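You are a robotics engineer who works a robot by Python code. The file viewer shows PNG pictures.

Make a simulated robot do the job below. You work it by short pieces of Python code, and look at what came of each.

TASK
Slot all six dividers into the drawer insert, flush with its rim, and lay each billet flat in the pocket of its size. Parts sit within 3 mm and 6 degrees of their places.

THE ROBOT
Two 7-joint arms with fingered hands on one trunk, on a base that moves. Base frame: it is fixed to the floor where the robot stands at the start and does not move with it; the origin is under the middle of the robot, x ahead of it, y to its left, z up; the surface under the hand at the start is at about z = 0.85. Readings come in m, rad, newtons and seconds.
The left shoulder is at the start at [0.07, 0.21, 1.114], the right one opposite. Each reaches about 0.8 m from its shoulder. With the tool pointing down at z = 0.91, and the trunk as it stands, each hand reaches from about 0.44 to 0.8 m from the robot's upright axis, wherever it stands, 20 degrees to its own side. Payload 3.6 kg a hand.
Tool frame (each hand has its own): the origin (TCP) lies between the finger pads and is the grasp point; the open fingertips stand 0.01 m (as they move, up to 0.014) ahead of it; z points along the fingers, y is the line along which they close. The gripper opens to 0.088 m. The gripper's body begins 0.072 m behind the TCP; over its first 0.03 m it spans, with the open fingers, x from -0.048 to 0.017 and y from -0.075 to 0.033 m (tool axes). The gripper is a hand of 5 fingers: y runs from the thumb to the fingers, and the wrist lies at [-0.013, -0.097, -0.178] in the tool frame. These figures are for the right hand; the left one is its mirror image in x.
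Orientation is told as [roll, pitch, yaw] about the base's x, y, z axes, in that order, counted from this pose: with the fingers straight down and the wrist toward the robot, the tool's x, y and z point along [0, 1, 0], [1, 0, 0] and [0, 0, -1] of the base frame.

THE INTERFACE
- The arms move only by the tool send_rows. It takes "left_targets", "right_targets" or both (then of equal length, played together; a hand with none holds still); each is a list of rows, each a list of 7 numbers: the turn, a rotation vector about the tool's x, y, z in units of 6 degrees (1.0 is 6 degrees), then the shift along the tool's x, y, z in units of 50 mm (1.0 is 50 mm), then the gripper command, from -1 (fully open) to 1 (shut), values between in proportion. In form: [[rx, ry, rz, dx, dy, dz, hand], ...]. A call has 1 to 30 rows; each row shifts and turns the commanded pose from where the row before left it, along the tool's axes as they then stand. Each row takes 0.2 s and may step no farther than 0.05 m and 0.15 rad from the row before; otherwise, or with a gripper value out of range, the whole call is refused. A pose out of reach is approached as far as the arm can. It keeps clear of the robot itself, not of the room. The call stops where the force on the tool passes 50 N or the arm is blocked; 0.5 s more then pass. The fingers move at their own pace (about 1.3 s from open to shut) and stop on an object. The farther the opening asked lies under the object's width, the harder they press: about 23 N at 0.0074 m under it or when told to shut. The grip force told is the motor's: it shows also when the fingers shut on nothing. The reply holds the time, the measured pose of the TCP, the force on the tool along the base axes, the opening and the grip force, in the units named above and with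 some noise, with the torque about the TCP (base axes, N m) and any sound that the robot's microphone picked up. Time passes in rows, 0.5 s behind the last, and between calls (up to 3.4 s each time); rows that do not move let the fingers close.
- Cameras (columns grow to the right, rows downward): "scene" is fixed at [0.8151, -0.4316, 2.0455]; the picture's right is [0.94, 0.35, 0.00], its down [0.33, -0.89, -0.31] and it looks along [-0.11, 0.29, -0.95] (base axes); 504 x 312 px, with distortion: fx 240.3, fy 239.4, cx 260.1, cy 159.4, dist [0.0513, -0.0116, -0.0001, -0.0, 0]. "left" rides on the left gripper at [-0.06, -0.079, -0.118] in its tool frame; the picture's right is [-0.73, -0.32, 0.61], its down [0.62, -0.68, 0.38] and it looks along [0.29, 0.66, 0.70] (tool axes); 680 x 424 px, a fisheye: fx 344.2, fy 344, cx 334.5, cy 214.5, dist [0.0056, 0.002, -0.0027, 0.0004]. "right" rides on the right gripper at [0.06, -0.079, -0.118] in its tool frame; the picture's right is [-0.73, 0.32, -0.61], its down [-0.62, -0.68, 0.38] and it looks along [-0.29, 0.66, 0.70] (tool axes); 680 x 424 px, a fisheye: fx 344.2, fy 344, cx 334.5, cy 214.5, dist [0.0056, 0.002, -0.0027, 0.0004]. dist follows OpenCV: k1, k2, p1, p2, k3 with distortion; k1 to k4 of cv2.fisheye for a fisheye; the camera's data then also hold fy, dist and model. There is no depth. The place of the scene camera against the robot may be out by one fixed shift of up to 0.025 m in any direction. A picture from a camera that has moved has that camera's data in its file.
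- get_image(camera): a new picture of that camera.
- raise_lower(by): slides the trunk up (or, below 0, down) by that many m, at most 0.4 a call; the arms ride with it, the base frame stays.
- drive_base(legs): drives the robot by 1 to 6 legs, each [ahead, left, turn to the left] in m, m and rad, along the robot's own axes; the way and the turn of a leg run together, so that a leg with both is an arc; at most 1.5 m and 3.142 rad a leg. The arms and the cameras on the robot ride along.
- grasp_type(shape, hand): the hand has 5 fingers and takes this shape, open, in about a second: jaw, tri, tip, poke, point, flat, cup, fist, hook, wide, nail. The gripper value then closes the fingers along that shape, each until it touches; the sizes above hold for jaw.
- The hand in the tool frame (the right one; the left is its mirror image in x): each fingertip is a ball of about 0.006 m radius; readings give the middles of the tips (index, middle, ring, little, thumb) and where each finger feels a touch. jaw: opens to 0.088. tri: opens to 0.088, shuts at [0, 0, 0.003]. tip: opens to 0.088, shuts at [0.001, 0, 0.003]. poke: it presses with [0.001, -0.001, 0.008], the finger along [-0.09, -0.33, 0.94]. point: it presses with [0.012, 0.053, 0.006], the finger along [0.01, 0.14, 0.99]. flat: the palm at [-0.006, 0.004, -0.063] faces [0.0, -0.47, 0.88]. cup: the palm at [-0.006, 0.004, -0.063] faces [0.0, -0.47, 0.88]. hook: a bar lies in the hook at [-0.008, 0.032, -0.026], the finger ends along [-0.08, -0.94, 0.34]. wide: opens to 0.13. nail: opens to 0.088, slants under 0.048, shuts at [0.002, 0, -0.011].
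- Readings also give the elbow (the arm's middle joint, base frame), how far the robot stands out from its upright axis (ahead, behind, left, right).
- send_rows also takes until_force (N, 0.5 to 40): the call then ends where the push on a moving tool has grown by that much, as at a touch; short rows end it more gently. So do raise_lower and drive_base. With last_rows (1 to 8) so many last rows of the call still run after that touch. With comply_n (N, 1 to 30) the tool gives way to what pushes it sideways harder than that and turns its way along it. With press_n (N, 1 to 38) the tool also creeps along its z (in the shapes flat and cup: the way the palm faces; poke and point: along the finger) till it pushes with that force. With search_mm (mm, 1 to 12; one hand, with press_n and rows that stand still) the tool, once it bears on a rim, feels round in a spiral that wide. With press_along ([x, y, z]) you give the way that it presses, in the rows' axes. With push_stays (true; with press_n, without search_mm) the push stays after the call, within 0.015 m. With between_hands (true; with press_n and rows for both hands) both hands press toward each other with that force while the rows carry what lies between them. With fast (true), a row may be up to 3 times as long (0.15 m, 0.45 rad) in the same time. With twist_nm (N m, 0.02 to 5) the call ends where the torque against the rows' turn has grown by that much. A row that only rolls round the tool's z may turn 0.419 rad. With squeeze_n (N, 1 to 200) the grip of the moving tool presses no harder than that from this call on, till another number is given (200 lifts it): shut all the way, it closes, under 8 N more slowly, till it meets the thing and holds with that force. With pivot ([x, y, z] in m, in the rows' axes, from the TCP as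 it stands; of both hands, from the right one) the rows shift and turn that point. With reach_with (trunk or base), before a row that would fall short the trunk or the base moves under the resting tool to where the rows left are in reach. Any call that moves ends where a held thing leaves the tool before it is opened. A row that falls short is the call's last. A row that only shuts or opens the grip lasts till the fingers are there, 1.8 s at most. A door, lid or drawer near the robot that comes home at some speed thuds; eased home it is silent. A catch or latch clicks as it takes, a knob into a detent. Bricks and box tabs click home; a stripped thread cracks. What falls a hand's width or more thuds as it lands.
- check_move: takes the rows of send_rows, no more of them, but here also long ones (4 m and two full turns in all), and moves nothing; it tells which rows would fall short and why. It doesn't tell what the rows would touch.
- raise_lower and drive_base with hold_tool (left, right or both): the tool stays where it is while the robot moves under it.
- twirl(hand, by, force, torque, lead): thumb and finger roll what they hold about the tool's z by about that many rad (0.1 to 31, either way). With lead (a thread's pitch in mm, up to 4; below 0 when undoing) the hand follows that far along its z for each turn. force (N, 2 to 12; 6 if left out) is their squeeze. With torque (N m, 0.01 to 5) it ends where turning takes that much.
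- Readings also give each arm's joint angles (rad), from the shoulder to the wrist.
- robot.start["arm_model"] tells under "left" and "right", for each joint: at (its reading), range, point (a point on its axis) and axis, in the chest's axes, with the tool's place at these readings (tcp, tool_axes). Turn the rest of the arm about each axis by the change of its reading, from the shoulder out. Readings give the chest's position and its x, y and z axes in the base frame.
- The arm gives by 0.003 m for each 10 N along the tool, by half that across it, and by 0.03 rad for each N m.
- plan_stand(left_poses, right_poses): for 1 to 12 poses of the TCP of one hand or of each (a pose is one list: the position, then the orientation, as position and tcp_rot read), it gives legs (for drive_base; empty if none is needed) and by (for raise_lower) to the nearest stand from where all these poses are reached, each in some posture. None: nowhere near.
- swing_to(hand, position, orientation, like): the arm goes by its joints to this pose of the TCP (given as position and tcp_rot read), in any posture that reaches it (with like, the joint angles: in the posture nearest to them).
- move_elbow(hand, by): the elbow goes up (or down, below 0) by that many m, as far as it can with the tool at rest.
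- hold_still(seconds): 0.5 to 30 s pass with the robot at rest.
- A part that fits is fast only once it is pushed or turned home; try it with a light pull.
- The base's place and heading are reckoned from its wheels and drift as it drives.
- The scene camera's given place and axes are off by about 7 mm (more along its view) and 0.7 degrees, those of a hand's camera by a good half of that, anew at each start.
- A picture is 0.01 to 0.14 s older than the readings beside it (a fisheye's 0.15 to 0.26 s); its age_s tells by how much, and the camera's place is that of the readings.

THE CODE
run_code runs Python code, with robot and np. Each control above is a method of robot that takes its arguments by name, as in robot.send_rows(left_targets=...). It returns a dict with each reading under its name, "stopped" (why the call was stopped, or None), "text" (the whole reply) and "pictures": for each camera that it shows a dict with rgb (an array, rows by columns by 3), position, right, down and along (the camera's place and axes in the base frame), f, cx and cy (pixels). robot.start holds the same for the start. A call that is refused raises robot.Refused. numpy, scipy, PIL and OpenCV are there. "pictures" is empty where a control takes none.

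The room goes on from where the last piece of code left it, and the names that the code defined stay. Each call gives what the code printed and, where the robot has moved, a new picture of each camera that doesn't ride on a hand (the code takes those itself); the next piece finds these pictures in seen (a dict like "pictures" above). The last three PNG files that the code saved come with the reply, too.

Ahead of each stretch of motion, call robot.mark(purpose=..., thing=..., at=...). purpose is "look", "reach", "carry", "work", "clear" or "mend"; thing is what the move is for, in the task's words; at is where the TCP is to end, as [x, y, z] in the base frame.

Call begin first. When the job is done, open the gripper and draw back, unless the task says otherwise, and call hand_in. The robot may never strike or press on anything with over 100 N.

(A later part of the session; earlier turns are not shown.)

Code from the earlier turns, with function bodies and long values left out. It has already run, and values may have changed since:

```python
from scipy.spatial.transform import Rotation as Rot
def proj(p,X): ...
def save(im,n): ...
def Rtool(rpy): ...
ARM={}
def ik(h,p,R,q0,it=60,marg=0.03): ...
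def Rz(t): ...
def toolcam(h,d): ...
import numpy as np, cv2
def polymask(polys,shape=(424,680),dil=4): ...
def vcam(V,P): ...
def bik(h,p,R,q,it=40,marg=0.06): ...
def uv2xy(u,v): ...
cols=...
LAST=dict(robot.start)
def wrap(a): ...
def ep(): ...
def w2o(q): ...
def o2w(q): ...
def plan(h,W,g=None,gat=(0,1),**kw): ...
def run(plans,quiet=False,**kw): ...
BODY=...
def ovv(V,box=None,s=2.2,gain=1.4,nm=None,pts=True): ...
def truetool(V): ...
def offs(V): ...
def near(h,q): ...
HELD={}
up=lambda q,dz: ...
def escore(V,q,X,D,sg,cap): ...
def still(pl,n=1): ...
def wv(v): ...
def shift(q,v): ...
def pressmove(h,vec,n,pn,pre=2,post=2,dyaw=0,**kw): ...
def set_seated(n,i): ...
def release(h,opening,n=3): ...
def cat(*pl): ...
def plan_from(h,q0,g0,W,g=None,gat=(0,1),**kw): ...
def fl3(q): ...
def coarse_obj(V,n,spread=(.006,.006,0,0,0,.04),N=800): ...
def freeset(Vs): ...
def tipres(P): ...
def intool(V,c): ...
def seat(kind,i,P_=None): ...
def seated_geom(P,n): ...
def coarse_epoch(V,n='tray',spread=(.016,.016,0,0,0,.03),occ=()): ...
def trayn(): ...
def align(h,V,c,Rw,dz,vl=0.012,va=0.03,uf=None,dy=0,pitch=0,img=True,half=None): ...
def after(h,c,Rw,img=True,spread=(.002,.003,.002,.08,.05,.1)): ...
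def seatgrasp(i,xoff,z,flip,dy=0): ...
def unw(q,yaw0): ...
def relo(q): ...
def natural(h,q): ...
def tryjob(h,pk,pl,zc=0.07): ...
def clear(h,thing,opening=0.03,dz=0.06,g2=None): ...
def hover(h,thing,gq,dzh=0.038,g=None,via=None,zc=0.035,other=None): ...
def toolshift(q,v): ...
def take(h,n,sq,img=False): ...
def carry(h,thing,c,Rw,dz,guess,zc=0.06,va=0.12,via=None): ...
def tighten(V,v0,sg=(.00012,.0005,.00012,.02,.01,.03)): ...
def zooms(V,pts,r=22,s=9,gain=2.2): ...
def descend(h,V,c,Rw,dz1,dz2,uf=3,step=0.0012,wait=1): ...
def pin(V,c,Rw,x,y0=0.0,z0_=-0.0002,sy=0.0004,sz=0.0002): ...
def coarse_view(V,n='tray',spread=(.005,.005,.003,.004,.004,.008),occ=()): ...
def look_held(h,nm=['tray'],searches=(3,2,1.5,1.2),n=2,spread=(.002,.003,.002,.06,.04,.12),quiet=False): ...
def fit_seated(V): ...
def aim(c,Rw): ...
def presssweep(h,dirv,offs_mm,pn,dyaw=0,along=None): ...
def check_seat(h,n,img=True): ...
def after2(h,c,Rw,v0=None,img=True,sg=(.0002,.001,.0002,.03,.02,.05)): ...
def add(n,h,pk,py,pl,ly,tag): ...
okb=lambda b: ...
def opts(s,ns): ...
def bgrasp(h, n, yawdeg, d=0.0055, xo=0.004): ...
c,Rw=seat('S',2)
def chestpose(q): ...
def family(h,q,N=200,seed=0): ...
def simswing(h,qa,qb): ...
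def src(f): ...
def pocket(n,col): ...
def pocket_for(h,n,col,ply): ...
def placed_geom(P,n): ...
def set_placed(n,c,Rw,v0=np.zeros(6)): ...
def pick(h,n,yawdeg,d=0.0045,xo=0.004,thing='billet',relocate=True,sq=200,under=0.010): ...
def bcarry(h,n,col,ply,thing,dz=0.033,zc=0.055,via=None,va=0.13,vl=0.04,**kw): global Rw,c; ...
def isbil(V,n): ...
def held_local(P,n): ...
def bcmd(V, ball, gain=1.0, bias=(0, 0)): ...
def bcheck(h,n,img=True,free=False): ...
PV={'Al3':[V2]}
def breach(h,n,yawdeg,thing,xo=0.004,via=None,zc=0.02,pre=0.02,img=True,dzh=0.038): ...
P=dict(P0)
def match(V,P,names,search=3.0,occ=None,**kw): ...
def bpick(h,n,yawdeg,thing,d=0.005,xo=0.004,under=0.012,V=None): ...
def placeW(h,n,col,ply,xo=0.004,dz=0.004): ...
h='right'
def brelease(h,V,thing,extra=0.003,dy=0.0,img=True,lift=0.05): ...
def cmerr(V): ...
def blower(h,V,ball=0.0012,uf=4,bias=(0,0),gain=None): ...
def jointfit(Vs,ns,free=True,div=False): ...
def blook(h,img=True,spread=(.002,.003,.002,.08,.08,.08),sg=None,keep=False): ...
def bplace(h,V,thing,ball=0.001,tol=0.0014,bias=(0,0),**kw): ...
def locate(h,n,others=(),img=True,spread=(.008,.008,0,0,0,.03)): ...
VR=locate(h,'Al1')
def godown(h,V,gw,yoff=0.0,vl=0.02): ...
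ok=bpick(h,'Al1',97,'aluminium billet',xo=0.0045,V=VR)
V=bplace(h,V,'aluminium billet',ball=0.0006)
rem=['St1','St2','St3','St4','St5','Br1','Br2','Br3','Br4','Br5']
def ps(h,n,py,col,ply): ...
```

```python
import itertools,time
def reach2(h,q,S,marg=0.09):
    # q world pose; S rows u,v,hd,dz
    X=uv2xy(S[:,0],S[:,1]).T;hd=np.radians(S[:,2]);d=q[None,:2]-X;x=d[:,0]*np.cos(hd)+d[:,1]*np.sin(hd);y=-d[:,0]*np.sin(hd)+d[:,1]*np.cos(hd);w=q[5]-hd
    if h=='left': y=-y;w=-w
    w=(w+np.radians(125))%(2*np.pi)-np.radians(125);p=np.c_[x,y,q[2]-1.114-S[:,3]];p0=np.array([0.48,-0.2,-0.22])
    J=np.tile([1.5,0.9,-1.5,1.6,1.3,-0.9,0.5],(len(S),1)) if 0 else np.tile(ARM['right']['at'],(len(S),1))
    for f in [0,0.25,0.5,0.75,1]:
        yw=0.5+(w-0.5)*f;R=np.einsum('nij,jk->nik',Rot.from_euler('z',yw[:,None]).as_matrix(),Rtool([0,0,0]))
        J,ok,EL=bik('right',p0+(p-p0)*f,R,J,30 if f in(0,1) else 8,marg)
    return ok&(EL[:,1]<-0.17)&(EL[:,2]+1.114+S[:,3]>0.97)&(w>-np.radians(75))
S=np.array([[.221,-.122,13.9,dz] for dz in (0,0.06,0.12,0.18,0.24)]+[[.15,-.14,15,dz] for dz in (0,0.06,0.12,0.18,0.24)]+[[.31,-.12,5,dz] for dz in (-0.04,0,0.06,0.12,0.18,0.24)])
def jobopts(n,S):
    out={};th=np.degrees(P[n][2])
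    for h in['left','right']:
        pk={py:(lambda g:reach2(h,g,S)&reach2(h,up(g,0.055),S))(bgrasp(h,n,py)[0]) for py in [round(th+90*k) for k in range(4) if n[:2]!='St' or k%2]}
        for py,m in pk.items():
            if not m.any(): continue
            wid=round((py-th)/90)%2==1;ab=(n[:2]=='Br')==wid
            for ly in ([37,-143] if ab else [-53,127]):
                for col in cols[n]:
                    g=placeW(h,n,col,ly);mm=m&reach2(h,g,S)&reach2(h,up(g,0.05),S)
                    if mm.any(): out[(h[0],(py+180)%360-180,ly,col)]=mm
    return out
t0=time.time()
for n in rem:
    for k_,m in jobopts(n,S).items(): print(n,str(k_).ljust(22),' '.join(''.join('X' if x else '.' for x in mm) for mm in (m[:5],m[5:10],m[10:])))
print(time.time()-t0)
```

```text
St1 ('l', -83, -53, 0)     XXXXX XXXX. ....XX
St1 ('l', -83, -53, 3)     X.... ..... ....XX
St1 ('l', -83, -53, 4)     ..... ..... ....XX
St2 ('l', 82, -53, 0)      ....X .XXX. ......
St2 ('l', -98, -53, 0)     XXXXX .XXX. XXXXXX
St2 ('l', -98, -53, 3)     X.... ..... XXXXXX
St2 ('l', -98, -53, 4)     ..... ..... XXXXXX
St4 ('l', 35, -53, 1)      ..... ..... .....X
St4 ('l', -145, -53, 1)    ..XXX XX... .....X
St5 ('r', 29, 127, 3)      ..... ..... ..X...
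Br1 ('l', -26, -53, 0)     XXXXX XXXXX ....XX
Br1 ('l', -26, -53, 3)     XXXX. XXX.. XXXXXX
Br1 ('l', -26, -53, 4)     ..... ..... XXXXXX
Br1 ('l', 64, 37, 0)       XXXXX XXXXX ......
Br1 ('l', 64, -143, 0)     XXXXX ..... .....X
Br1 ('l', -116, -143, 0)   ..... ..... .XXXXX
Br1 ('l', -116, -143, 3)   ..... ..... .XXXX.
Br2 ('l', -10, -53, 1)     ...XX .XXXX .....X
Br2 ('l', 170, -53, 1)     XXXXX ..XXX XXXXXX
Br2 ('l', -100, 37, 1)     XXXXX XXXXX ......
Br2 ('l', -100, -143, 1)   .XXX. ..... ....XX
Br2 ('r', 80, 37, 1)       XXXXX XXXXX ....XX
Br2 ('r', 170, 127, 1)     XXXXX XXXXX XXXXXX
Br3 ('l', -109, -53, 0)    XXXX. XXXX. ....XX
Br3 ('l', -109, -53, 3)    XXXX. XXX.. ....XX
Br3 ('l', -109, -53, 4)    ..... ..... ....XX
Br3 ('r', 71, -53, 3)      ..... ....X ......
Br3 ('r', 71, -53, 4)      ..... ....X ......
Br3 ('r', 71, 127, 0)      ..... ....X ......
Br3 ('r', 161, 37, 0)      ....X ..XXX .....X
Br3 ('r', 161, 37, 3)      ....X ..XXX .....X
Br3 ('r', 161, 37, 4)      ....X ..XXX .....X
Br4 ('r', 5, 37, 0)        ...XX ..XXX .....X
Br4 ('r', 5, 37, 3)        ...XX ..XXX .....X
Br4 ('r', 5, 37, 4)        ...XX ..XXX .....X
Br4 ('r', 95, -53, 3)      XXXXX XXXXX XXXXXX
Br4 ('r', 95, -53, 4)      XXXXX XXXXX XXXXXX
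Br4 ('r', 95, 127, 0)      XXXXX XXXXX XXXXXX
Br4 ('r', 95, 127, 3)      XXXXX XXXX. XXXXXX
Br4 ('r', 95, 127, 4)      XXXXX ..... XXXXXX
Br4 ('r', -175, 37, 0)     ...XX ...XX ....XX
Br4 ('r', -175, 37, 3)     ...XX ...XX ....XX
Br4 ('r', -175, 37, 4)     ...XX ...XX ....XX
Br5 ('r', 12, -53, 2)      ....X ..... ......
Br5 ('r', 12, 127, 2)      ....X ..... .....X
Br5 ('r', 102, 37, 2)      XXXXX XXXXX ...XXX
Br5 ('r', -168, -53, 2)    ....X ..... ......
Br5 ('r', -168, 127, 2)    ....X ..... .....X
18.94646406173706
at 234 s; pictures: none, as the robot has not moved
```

```python
def relpose(x,y,z,yawdeg):
    X,Y,H=LAST['robot x, y, heading'];p=Rz(H)[:2,:2]@[x,y]+[X,Y];return np.r_[p,z,0,0,H+np.radians(yawdeg)]
VR=breach('right','Br5',102,'brass billet',via=[relpose(0.42,-0.2,0.935,62)])
```

```text
16 every row is in reach
t=238.3 stop: None | pos [0.5077, -0.3629, 0.911] rot [0.002, 0.005, 1.757] F [-0.2, -0.1, -0.6] M [0.0, 0.0, 0.02] open 0.0446 grip 0.0
    right joints allow a turn about the tool's z of : [0.524, -1.571]
    meas-cmd mm/mrad [-1.2  0.5 -0.6  2.   5.   1. ]
rms 0.175
Br5 moved [1.9 1.  6.5] [ 0.5162 -0.3552  0.2075  0.06    0.025 ] true-cmd [-0.9 -0.5 -0.2  1.6  3.7  1.4] npts 113
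npts 113 top in tool [-7.1  1.  36.8]
at 238 s; pictures: scene, r.png
```

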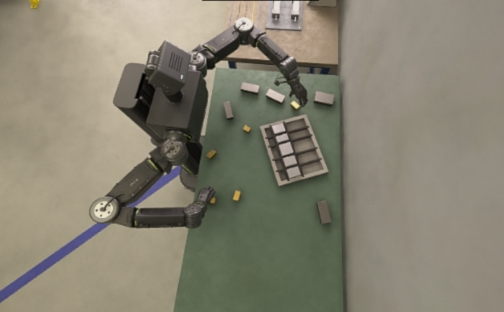

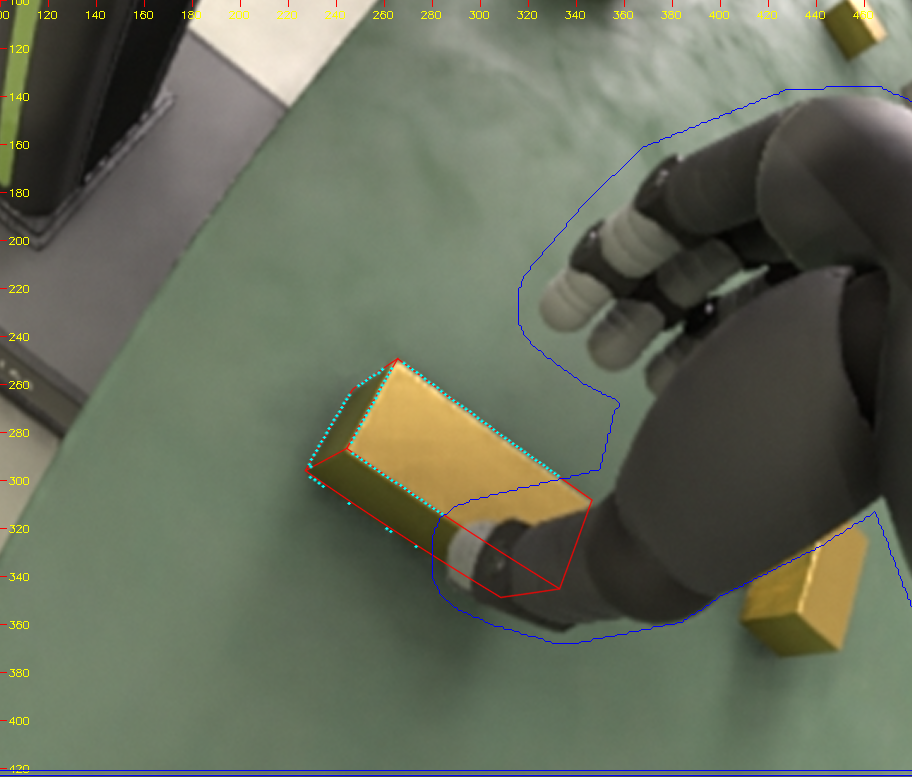

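```python
h='left'
ok=bpick(h,'Br1',-26,'brass billet',xo=0.0032);print(ok)
if ok:
    r=bcarry(h,'Br1',0,-53,'brass billet',dz=0.035,zc=0.055)
    if r: V=blook(h)
```

```text
rms 0.189
Br1 moved [-0.1 -0.   0.6] [ 0.7372  0.2825 -0.4543  0.045   0.025 ] true-cmd [-0.4 -1.7  0.3  5.9 -2.  -1.9] npts 162
t=239.5 stop: None | pos [0.7431, 0.2686, 0.8725] rot [-0.003, 0.006, -0.469] F [0.1, -0.3, 0.8] M [0.0, 0.02, 0.01] open 0.0661 grip 0.1
    left joints allow a turn about the tool's z of : [1.222, -2.269]
    meas-cmd mm/mrad [-1.3 -1.7  0.2  2.9  4.  -0.8]
rms 0.204
in tool [ 3.8  0.1 22.3]
t=240.8 stop: None | pos [0.7429, 0.2687, 0.8723] rot [-0.001, 0.006, -0.469] F [-0.1, 0.4, 0.0] M [-0.06, -0.08, -0.07] open 0.0363 grip 17.6
    left_mean force : [-0.08, -0.05, -0.12]
    left_touch : [[-0.0055, 0.0238, 0.0041], [0.0091, 0.0241, 0.0045], None, None, [-0.0017, -0.021, 0.0016]]
    right_mean force : [0.08, -0.12, 0.11]
    left joints allow a turn about the tool's z of : [1.222, -2.269]
    meas-cmd mm/mrad [-1.5 -1.6 -0.   4.9  4.  -0.8]
rms 0.127
held [  4.1   0.9  23.  -31.1 -14.3   1.6] true-cmd [-1.4 -2.4 -0.4  2.7  0.3 -0.4]
True
10 every row is in reach
t=243.9 stop: None | pos [0.6582, 0.0711, 0.9103] rot [0.004, 0.003, -0.933] F [0.4, 0.1, -2.3] M [-0.01, 0.01, 0.0] open 0.0373 grip 13.5
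    left_touch : [[-0.0044, 0.0228, 0.0035], [0.0096, 0.0226, 0.0031], None, None, [-0.0007, -0.0219, 0.0023]]
    left joints allow a turn about the tool's z of : [1.92, -3.142]
    meas-cmd mm/mrad [-0.9  0.3 -2.   5.8 -0.7  5.1]
rms 0.213
held [  2.7   0.2  22.4 -24.1 -51.7   0.6] true-cmd [-0.1 -1.9 -1.1  6.4 -1.3 -0.2] npts 83
rel mm [ 0.8  -2.09 33.84] rot mrad [-47.1 -21.8   0.8] worst corner xy [0.81 2.14] corner z [33.9 32.8 34.9 33.7] balls over rim [31.5 31.5 34.1 43.5 31.7]
at 244 s; pictures: scene, r.png
```

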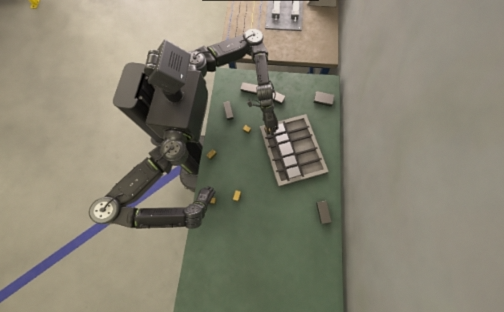

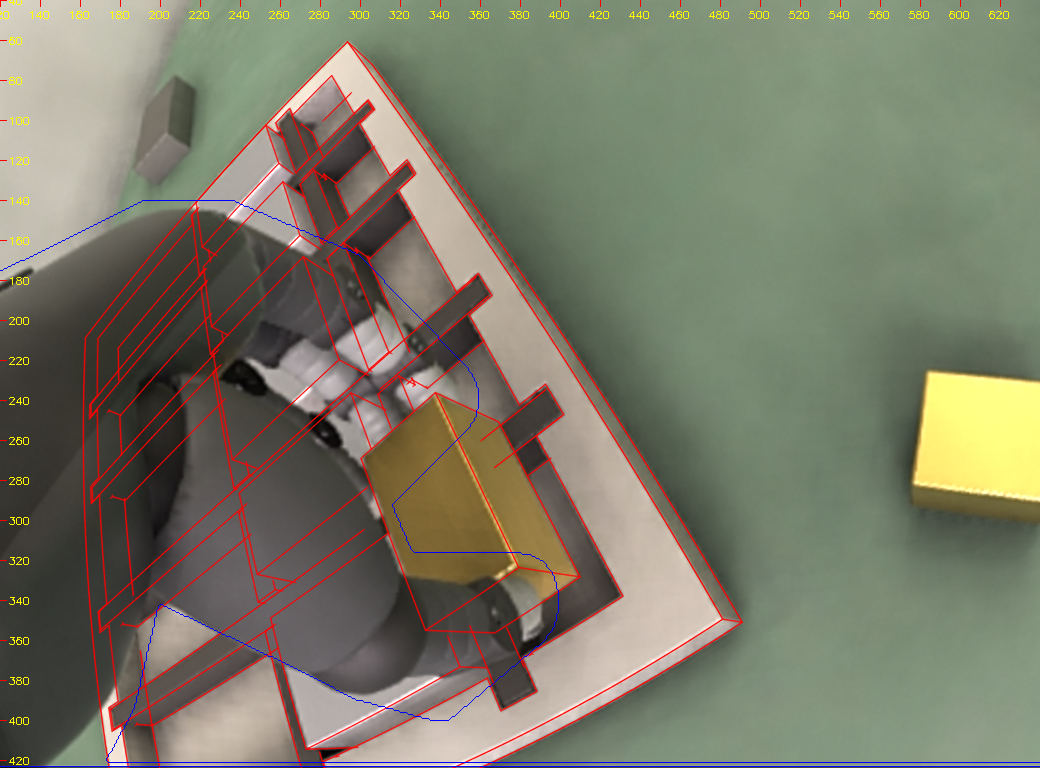

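```python
def thumbmask(h,tips,dil=2):
    tips=np.array(tips);q=toolcam(h,P['cam_'+h]);uv=proj(q,tips);r=0.0068/np.linalg.norm(tips-q['position'],axis=1)*344
    th=np.linspace(0,6.28,16)[:,None];circ=uv[4]+r[4]*np.c_[np.cos(th),np.sin(th)];op=np.clip((tips[0,1]-tips[4,1]-0.012)/0.088,0,1)
    t=([(360,302),(398,343),(380,355),(335,350+28*op)]+list(circ+[18,5])) if h=='right' else ([(322,326),(280,374),(300,385),(340,385+25*op)]+list(circ+[-18,6]))
    return polymask([BODY[h],cv2.convexHull(np.vstack([circ,t]).astype(np.float32))[:,0]],dil=dil)
if 'match2' not in globals(): match2=match
def match(V,P,names,search=3.0,occ=None,**kw):
    if 'held' in names and isbil(V,'held'):
        m0=V['mask']
        if 'mask2' not in V: V['mask2']=m0&thumbmask(V['cam'],V['tips'])
        V['mask']=V['mask2'];match2(V,P,['held']+(['tray'] if 'tray' in names else []),search,list(names)+list(occ or []),**kw);mh=V['m'].get('held');V['mask']=m0
        match2(V,P,names,search,occ,**kw)
        if mh is not None: V['m']['held']=mh
    else: match2(V,P,names,search,occ,**kw)
V=blook(h,img=False)
save(ovv(V,(280,200,440,380),5,1.5,nm=['held'],pts=True),'r.png')
```

```text
rms 0.214
held [  2.4  -0.2  21.4 -24.2 -48.9  -0.7] true-cmd [-0.1 -1.9 -1.   6.3 -1.2 -0.2] npts 119
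rel mm [ 0.46 -2.44 34.87] rot mrad [-44.3 -21.8   2.1] worst corner xy [0.49 2.51] corner z [34.9 33.8 35.9 34.8] balls over rim [31.5 31.5 34.2 43.5 31.8]
at 244 s; pictures: r.png
```

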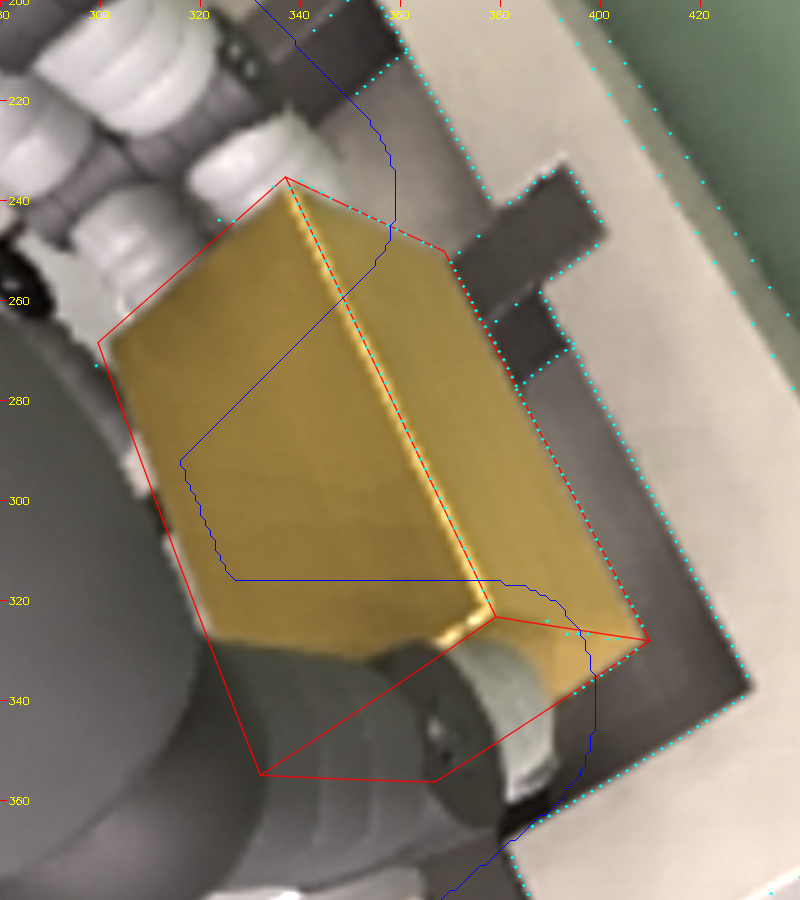

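```python
def match(V,P,names,search=3.0,occ=None,**kw):
    bl=[n for n in names if isbil(V,n) and n!='held'] if V['cam']!='scene' else [];keep={};al=list(names)+list(occ or [])
    if 'held' in names and isbil(V,'held'):
        m0=V['mask']
        if 'mask2' not in V: V['mask2']=m0&thumbmask(V['cam'],V['tips'])
        V['mask']=V['mask2'];match2(V,P,['held']+(['tray'] if 'tray' in names else []),max(search,3.3),al,**kw);V['mask']=m0
        if 'held' in V['m']: keep['held']=V['m']['held']
    if bl and search<2.4:
        match2(V,P,list(names),2.4,occ,**kw);keep.update({n:V['m'][n] for n in bl if n in V['m']})
    match2(V,P,names,search,occ,**kw);V['m'].update(keep)
HELD[h]['v'][:3]=[0.0036,0.0005,0.0225]
V=blook(h,img=False)
save(ovv(V,(280,200,440,380),5,1.5,nm=['held'],pts=True),'r.png')
```

```text
rms 0.213
held [  2.4  -0.2  21.3 -23.7 -45.4  -1.4] true-cmd [-0.1 -1.9 -1.   6.3 -1.2 -0.2] npts 145
rel mm [ 0.43 -2.45 34.98] rot mrad [-40.8 -21.3   2.8] worst corner xy [0.46 2.53] corner z [35. 34. 36. 35.] balls over rim [31.5 31.5 34.2 43.5 31.8]
at 244 s; pictures: r.png
```

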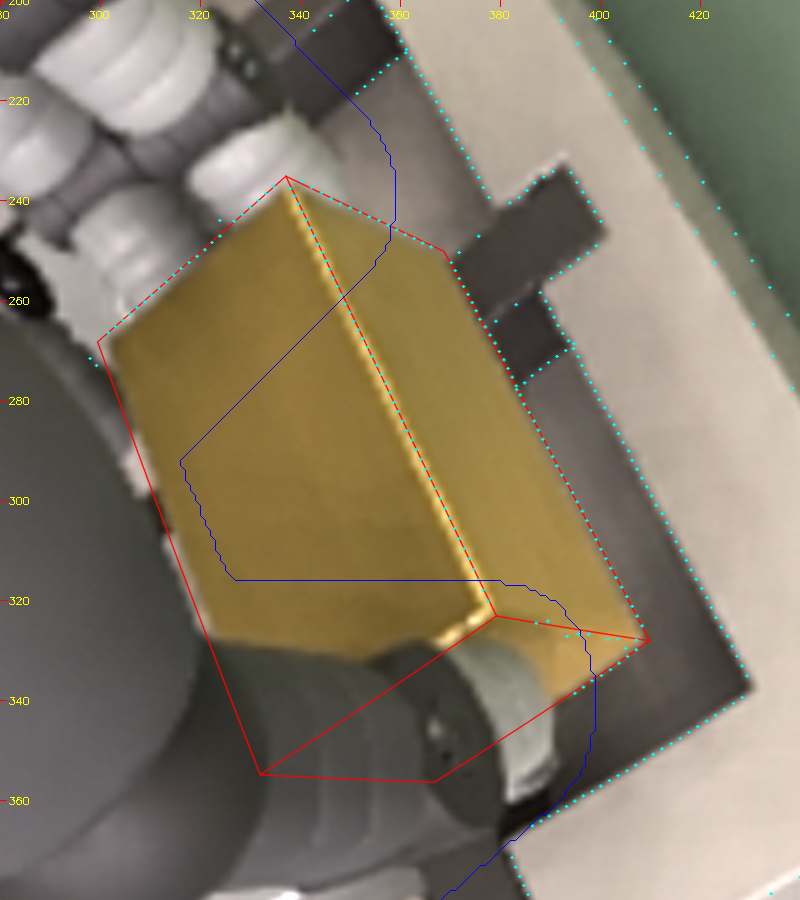

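```python
HELD[h]['v'][:3]=[0.0026,0.0,0.0218];P[V['hold']][:3]=HELD[h]['v'][:3]
V=bplace(h,V,'brass billet',ball=0.001)
```

```text
t=245.7 stop: None | pos [0.658, 0.0704, 0.8803] rot [0.005, 0.003, -0.937] F [0.5, -0.7, -1.5] M [-0.03, -0.03, 0.03] open 0.0373 grip 13.6
    left_touch : [[-0.0054, 0.0243, 0.0034], [0.008, 0.0229, 0.0029], None, None, [-0.001, -0.0216, 0.0029]]
    left joints allow a turn about the tool's z of : [2.269, -3.142]
    meas-cmd mm/mrad [-2.  -1.5 -1.5  6.8 -0.7  3.1]
rms 0.241
held [  2.5   0.2  21.8 -24.1 -47.9  -2.6] true-cmd [-0.5 -0.6  2.2  6.6 -1.6  1.3] npts 96
rel mm [-0.74 -0.55  7.19] rot mrad [-43.1 -22.1   3.6] worst corner xy [0.79 0.65] corner z [7.2 6.2 8.2 7.2] balls over rim [ 4.2  4.2  6.9 16.2  4.5]
NOT released [-0.9196 -0.2045]
at 246 s; pictures: scene, r.png
```

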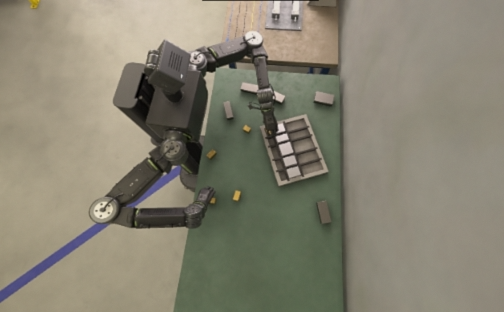

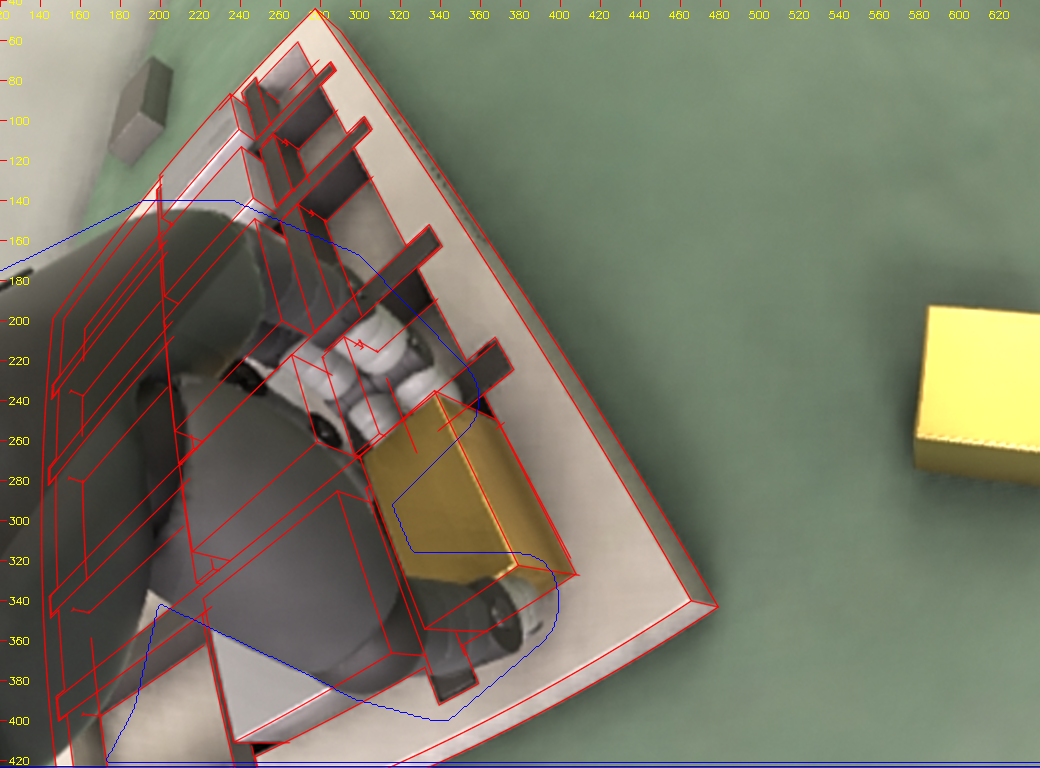

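```python
for n_,M in V['m'].items():
    q=vcam(V,P);E=V['geom'][n_](P)[0];A=E[M[:,0].astype(int)];X=A[:,0]+(A[:,1]-A[:,0])*M[:,1:2];res=((proj(q,X)-M[:,2:4])*M[:,4:6]).sum(1);print(n_,len(M),np.sqrt((res**2).mean()).round(2),np.median(np.abs(res)).round(2))
V=blook(h,keep=True,img=False)
print(V['p']['position'],robot.get_image(camera='left')['left_position'],LAST['chest position'])
save(ovv(V,(200,40,500,424),3.2,1.2,pts=True),'r.png')
```

```text
tray 416 0.29 0.16
sL1 59 0.28 0.14
sL2 32 0.26 0.13
sSC 13 0.48 0.49
sSB 35 0.32 0.29
sSD 38 0.4 0.25
sSA 40 0.35 0.32
sAl4 60 0.36 0.16
sAl2 37 0.62 0.18
sAl1 55 0.2 0.17
held 96 0.65 0.16
rms 0.239
held [  2.5   0.3  21.8 -24.6 -50.3  -2.6] true-cmd [-0.5 -0.6  2.2  6.5 -1.6  1.2] npts 96
rel mm [-0.72 -0.6   7.17] rot mrad [-45.5 -22.6   3.5] worst corner xy [0.76 0.7 ] corner z [7.2 6.1 8.3 7.1] balls over rim [ 4.2  4.2  6.9 16.3  4.5]
Traceback (most recent call last):
  File "code140", line 4, in <module>
    print(V['p']['position'],robot.get_image(camera='left')['left_position'],LAST['chest position'])
                             ~~~~~~~~~~~~~~~~~~~~~~~~~~~~~~^^^^^^^^^^^^^^^^^
KeyError: 'left_position'
at 246 s; pictures: none, as the robot has not moved
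```

```python
save(ovv(V,(200,40,500,424),3.0,1.2,pts=True),'r.png')
print(P[V['id']]*1000)
```

```text
[-3.2531 -0.3037 -2.6897  1.1234 -0.6832  3.0963]
at 246 s; pictures: r.png
```

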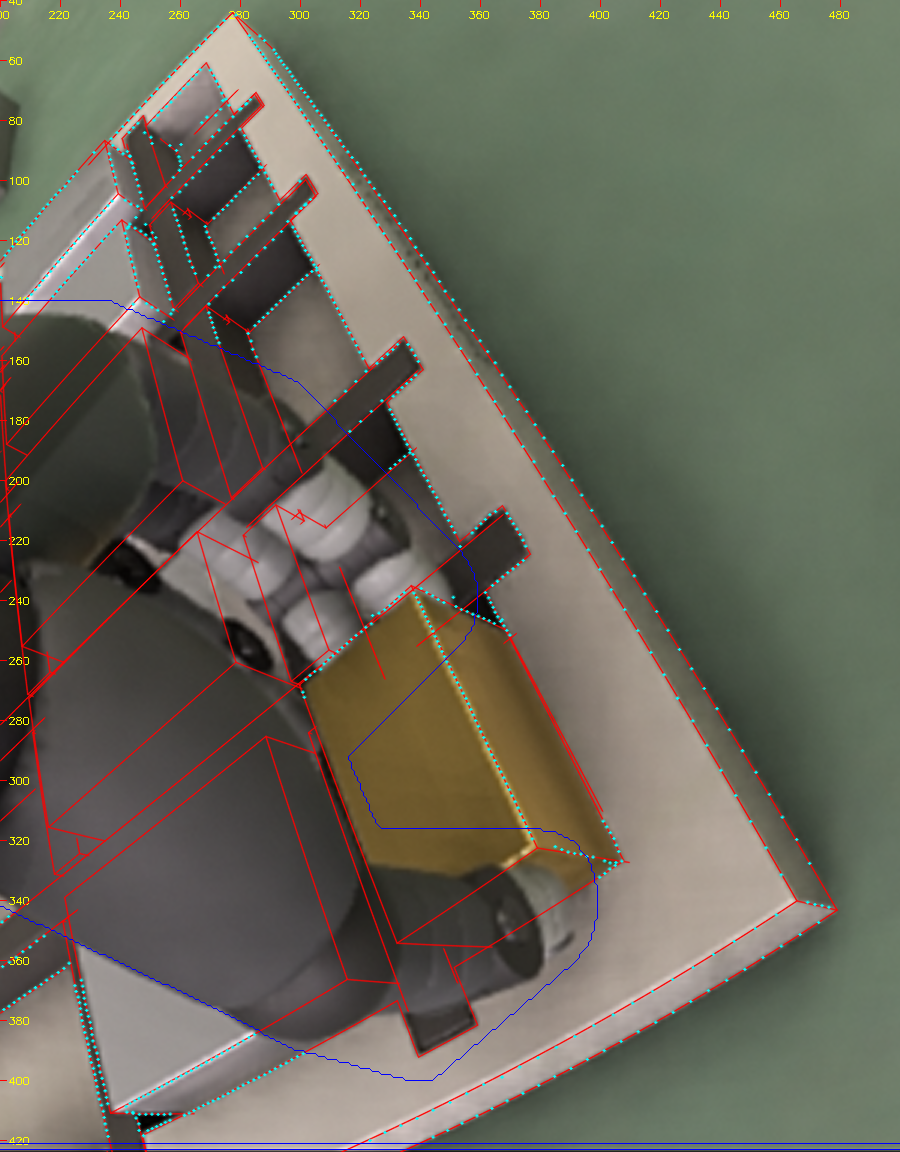

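```python
def bfinish(h,V,thing,ball=0.001,tol=0.0014,bias=(0,0),gain=0.7,uf=3,**kw):
    tg=bcmd(V,ball,gain,bias=bias);r=run({h:still(plan(h,[tg],vl=0.002,va=0.02,nmin=2),1)},until_force=uf)
    V=blook(h,keep=True);e=cmerr(V)-bias
    if np.linalg.norm(e)>tol or abs(V['rel'][1][2])>0.03 or V['rel'][0][2]>0.0062: print('NOT released',e*1000);return V
    return brelease(h,V,thing,**kw)
V=bfinish(h,V,'brass billet',ball=0.0012)
```

```text
t=246.9 stop: stopped in row 4 (left hand): the force on the tool changed by as much as was asked; the commanded pose now lies on the row's line, as far along as the tool got | pos [0.6582, 0.0707, 0.8802] rot [0.001, 0.0, -0.938] F [0.3, -0.7, -1.5] M [-0.05, -0.03, 0.03] open 0.0373 grip 12.8
    left_touch : [[-0.0059, 0.0234, 0.0042], [0.0092, 0.0239, 0.0026], None, None, [-0.0013, -0.0224, 0.0035]]
    left joints allow a turn about the tool's z of : [2.269, -3.142]
    stopped in row 4 (left hand) : the force on the tool changed by as much as was asked; the commanded pose now lies on the row's line, as far along as the tool got
    meas-cmd mm/mrad [0. 0. 0. 0. 0. 0.]
rms 0.228
held [  2.4   0.3  21.9 -25.5 -52.3  -4.3] true-cmd [ 1.3  0.8  0.6  2.1 -1.1 -4.3] npts 95
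rel mm [-0.72 -0.51  3.95] rot mrad [-49.3 -26.5   1.7] worst corner xy [0.74 0.58] corner z [4.  2.7 5.2 3.9] balls over rim [ 1.2  1.1  3.7 13.1  1.2]
t=249.8 stop: None | pos [0.6593, 0.0727, 0.9315] rot [0.001, 0.004, -0.943] F [-0.2, -0.7, 0.0] M [0.01, 0.03, -0.02] open 0.0486 grip 0.0
    left joints allow a turn about the tool's z of : [1.745, -3.142]
    meas-cmd mm/mrad [ 1.1  2.   1.3  0.   4.  -5. ]
rms 0.251
rms 0.225
sBr1 [-2.4 -0.4  0.1 -0.5 -1.5  1.8] npts 86 tips [[-0.005, 0.0307, 0.003], [0.0091, 0.0301, 0.0035], [0.023, 0.0294, -0.0002], [0.0351, 0.0323, -0.0103], [0.0, -0.0312, 0.0027]]
at 250 s; pictures: scene, r.png, l.png
```

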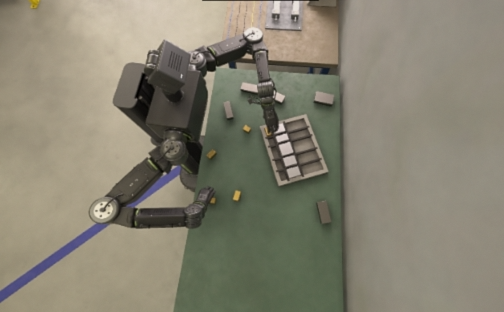

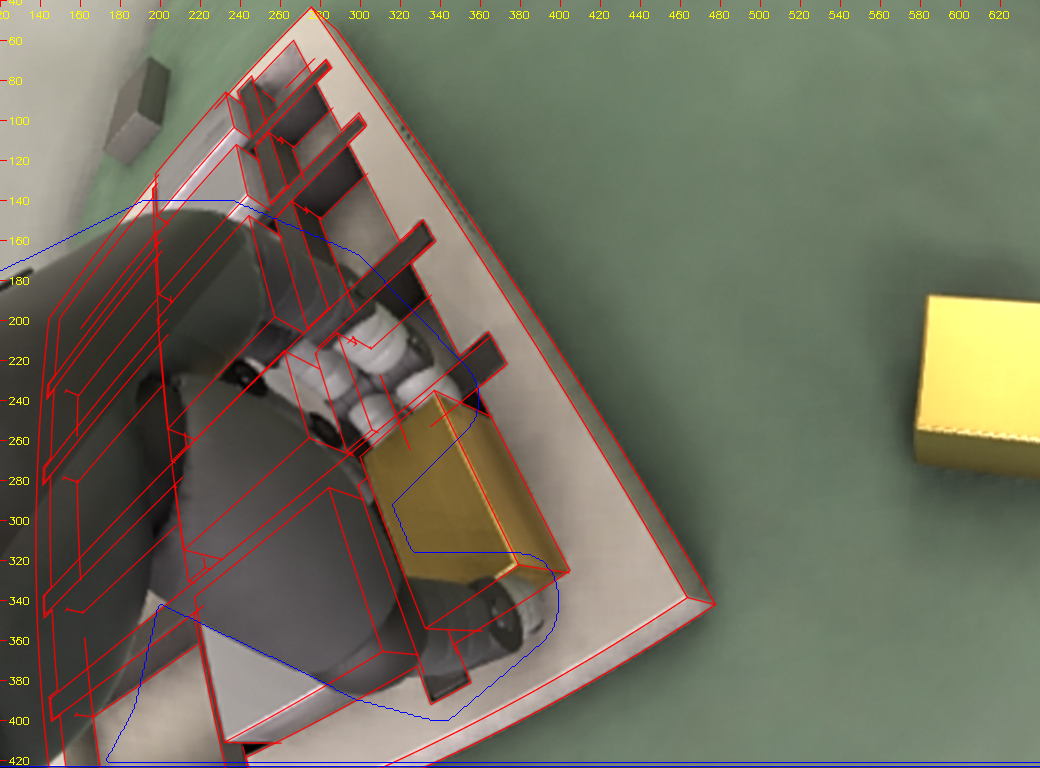

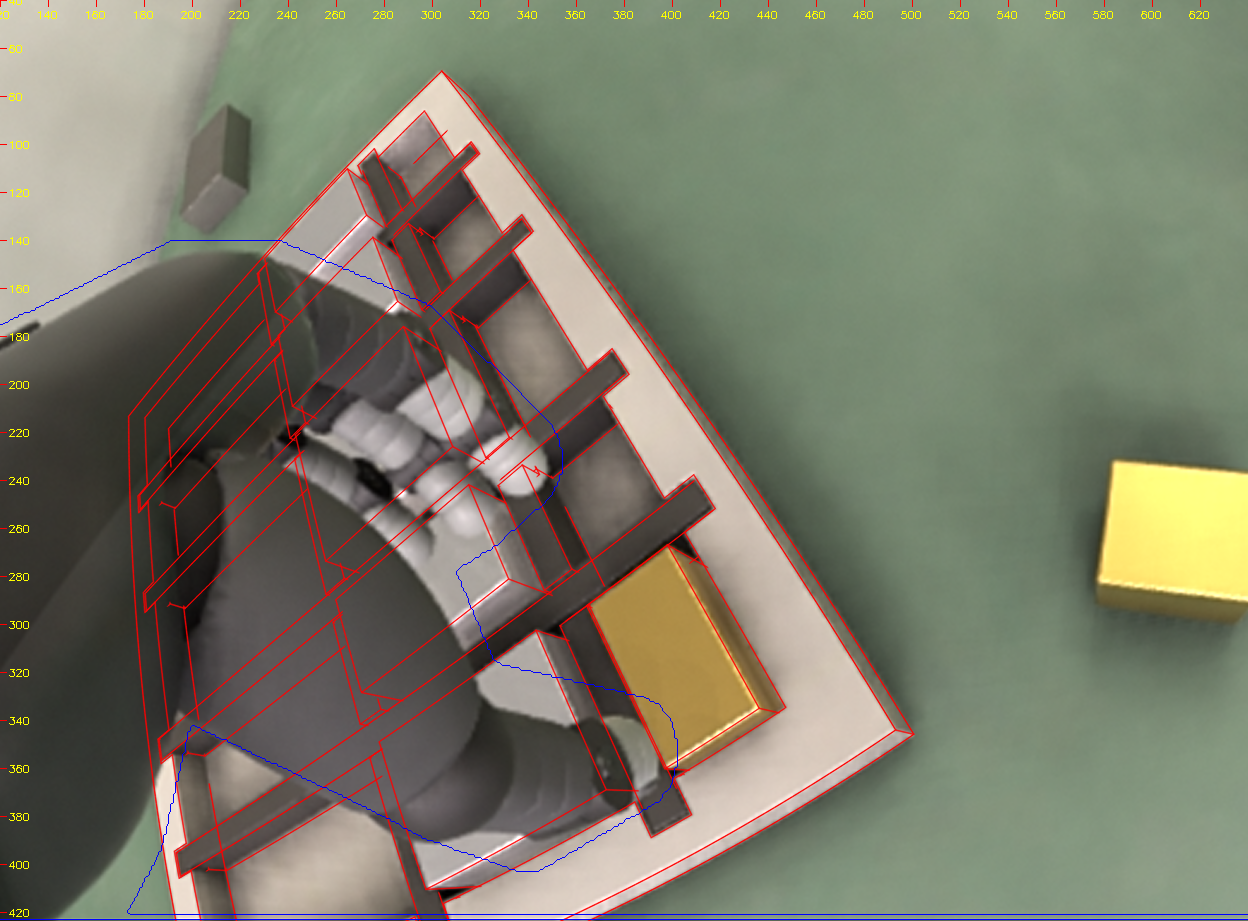

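```python
VL=breach('left','St1',-83,'steel billet',xo=0.002)
print(LAST['left_joint angles'])
```

```text
10 every row is in reach
t=253.0 stop: None | pos [0.4752, 0.2938, 0.9135] rot [0.002, 0.008, -1.47] F [0.6, 0.5, -0.2] M [-0.03, 0.0, 0.0] open 0.0649 grip 0.1
    left joints allow a turn about the tool's z of : [0.175, -0.698]
    meas-cmd mm/mrad [ 1.1  1.3  1.9  2.   8.  -6.7]
rms 0.175
St1 moved [ 1.1 -1.9 -1. ] [0.4683 0.2967 0.1223 0.1    0.045 ] true-cmd [ 1.3  1.2  2.1  1.2  5.5 -7.3] npts 193
npts 193 top in tool [ 1.5  3.2 39.1]
[1.206, 1.693, -1.321, 2.258, 2.142, -1.215, -1.271]
at 253 s; pictures: scene, r.png
```

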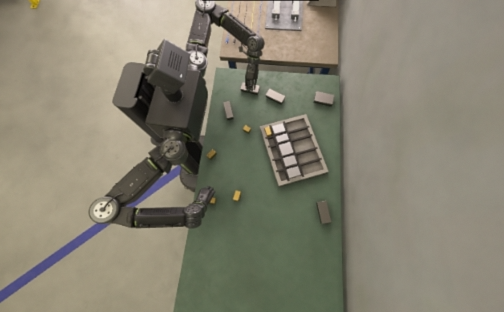

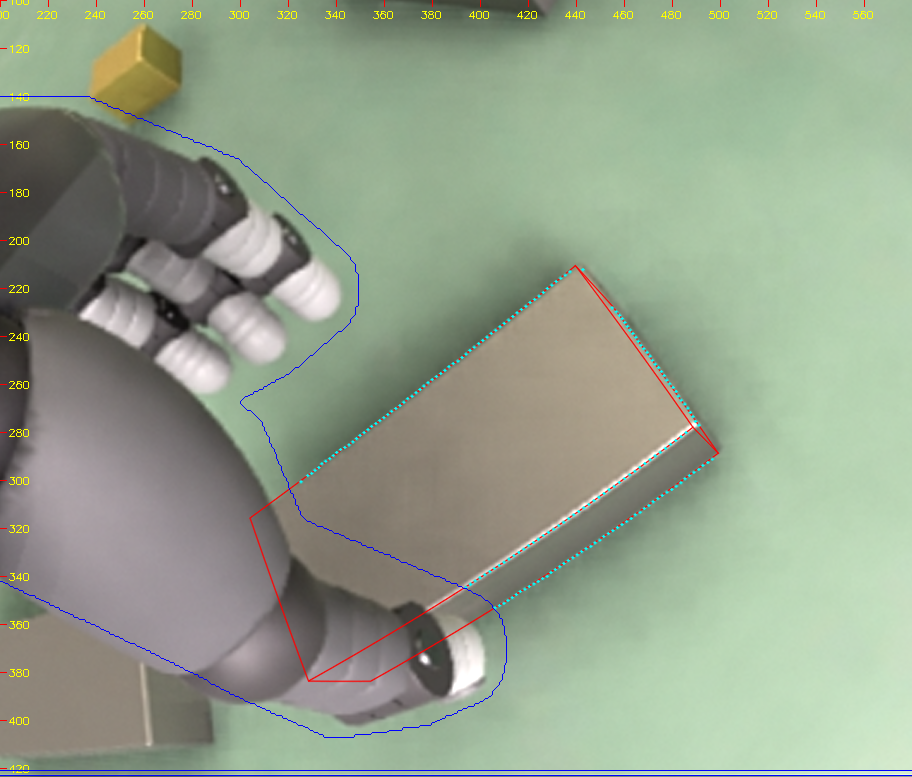

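```python
h='right'
ok=bpick(h,'Br5',102,'brass billet',xo=0.002);print(ok)
if ok:
    r=bcarry(h,'Br5',2,37,'brass billet',dz=0.035,zc=0.055,via=[relpose(0.36,-0.27,0.932,66)])
    if r: V=blook(h)
```

```text
rms 0.178
Br5 moved [-0.6 -0.9 -0.7] [ 0.5157 -0.3561  0.2068  0.06    0.025 ] true-cmd [-1.3 -0.1  0.3  0.8  3.7  1.4] npts 112
t=254.2 stop: None | pos [0.5113, -0.3618, 0.8733] rot [0.002, 0.005, 1.757] F [-0.1, -0.1, 0.5] M [0.02, 0.0, -0.01] open 0.0446 grip 0.1
    right joints allow a turn about the tool's z of : [0.698, -1.745]
    meas-cmd mm/mrad [-1.5  0.7  0.6  2.8  8.7 -3.4]
rms 0.491
in tool [-3.  -0.9 22.3]
t=255.7 stop: None | pos [0.5113, -0.3619, 0.8731] rot [0.001, 0.003, 1.758] F [0.5, 0.4, -0.5] M [0.03, 0.02, -0.01] open 0.0171 grip 16.5
    left_mean force : [-0.05, 0.17, -0.07]
    right_mean force : [-0.02, 0.0, 0.13]
    right_touch : [[0.0049, 0.0115, 0.0028], [-0.0089, 0.0109, 0.0031], [-0.0228, 0.0104, -0.0002], None, [0.0009, -0.0129, 0.002]]
    right joints allow a turn about the tool's z of : [0.698, -1.745]
    meas-cmd mm/mrad [-1.5  0.6  0.4  1.8  6.7 -2.4]
rms 0.19
held [-2.4 -0.9 21.  20.9 12.2 85.5] true-cmd [-1.1 -1.6 -0.7  2.1  7.  -3.6]
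True
15 every row is in reach
t=259.9 stop: None | pos [0.7305, -0.0196, 0.9093] rot [0.001, 0.006, 0.717] F [0.9, 0.3, -3.0] M [0.03, -0.01, -0.03] open 0.0175 grip 14.4
    right_touch : [[0.0047, 0.0104, 0.0026], [-0.0089, 0.0107, 0.004], [-0.0234, 0.011, 0.0011], None, [-0.0021, -0.0141, 0.0019]]
    right joints allow a turn about the tool's z of : [2.269, -2.269]
    meas-cmd mm/mrad [-0.8  0.9 -3.   0.3  3.5  0.5]
rms 0.25
held [-3.2 -1.7 22.   6.9  7.  41.1] true-cmd [-0.3  0.5 -3.5 -2.6  2.5 -1.2] npts 137
rel mm [-0.32 -0.78 31.87] rot mrad [-12.1   4.5  43.2] worst corner xy [0.89 2.09] corner z [32.2 31.9 31.9 31.6] balls over rim [29.4 28.  30.5 42.  29.6]
at 260 s; pictures: scene, r.png
```

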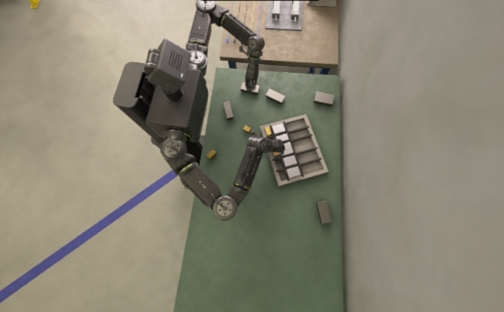

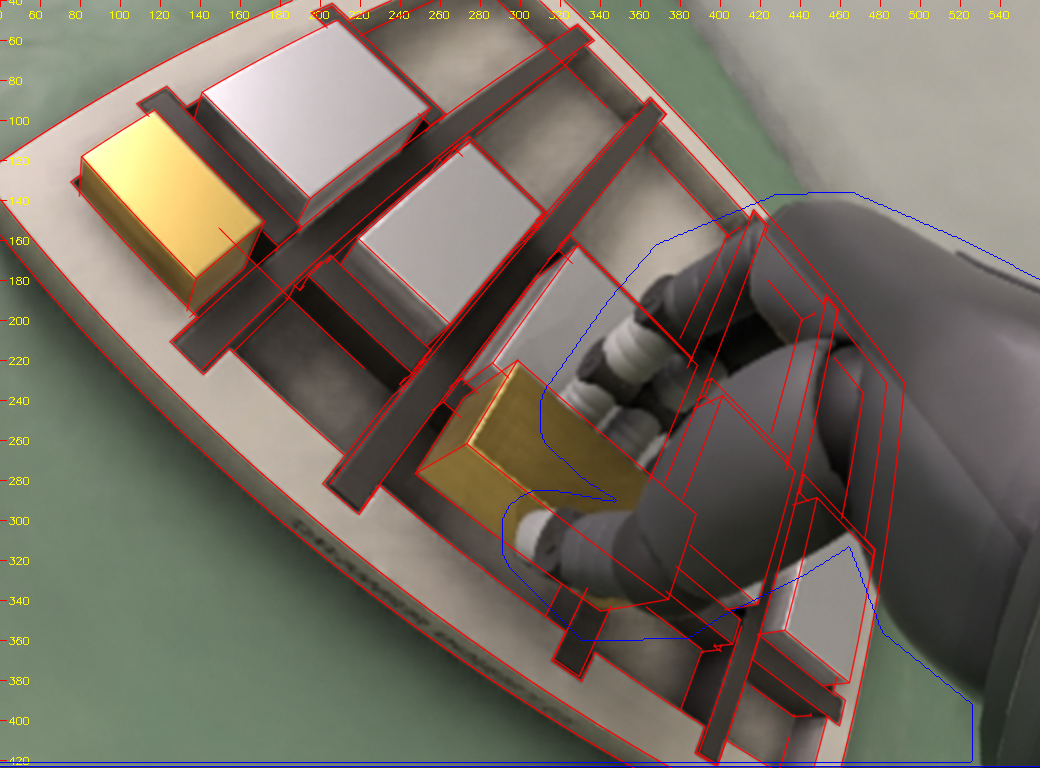

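```python
Vh=V;jointfit([PV['Br1'][0],PV['Al1'][0],Vh],['Br1','Al1','Al5'],free=True)
def relbias(h,V):
    yh=P[V['hold']][1]+0.012*P[V['hold']][3];s=0.7*(-0.0006-yh);ty_=Rtool(truetool(V)[3:])[:,1]
    return np.array(-s*(Rw.T@ty_)[:2])
V=blook(h,img=False);bias=relbias(h,V);print('bias',bias*1000)
V=bplace(h,V,'brass billet',ball=0.0012,bias=bias,extra=0.002)
```

```text
rms 0.215
sBr1 [ -2.5  -1.    0.6 -19.6  -5.9   0.5] [80, 0, 134]
sAl1 [ 1.6  0.   0.7  0.8 -2.9  7.1] [50, 122, 151]
sAl5 [ 0.4 -1.1  0.9 -2.6 -3.4  8.8] [18, 46, 44]
rms 0.211
held [-3.1 -1.8 21.8  7.   6.6 40.9] true-cmd [-0.4  0.6 -3.4 -2.5  2.9 -1.2] npts 138
rel mm [-0.4  -0.92 32.14] rot mrad [-12.6   4.1  43.3] worst corner xy [0.97 2.24] corner z [32.4 32.1 32.2 31.8] balls over rim [29.5 28.1 30.6 42.  29.7]
bias [ 0.0637 -0.7535]
t=261.6 stop: None | pos [0.7306, -0.0211, 0.883] rot [0.0, 0.01, 0.693] F [0.4, 0.6, -3.6] M [-0.02, -0.04, 0.01] open 0.0175 grip 14.1
    right_touch : [[0.005, 0.0106, 0.0023], [-0.0088, 0.0115, 0.0045], [-0.0232, 0.01, 0.0001], None, [-0.0014, -0.0141, 0.0024]]
    right joints allow a turn about the tool's z of : [2.269, -2.269]
    meas-cmd mm/mrad [-1.  -0.4 -2.4 -0.7  7.5  2.5]
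rms 0.259
held [-3.1 -1.8 21.8  6.4  7.1 41.3] true-cmd [-0.6 -0.5 -1.5 -1.2  4.8  0.3] npts 97
rel mm [ 0.55 -1.77  7.19] rot mrad [-13.9   6.1  18.4] worst corner xy [0.79 2.33] corner z [7.6 7.2 7.2 6.8] balls over rim [ 4.6  3.1  5.6 17.   4.8]
NOT released [ 0.5323 -0.9076]
at 262 s; pictures: scene, r.png
```

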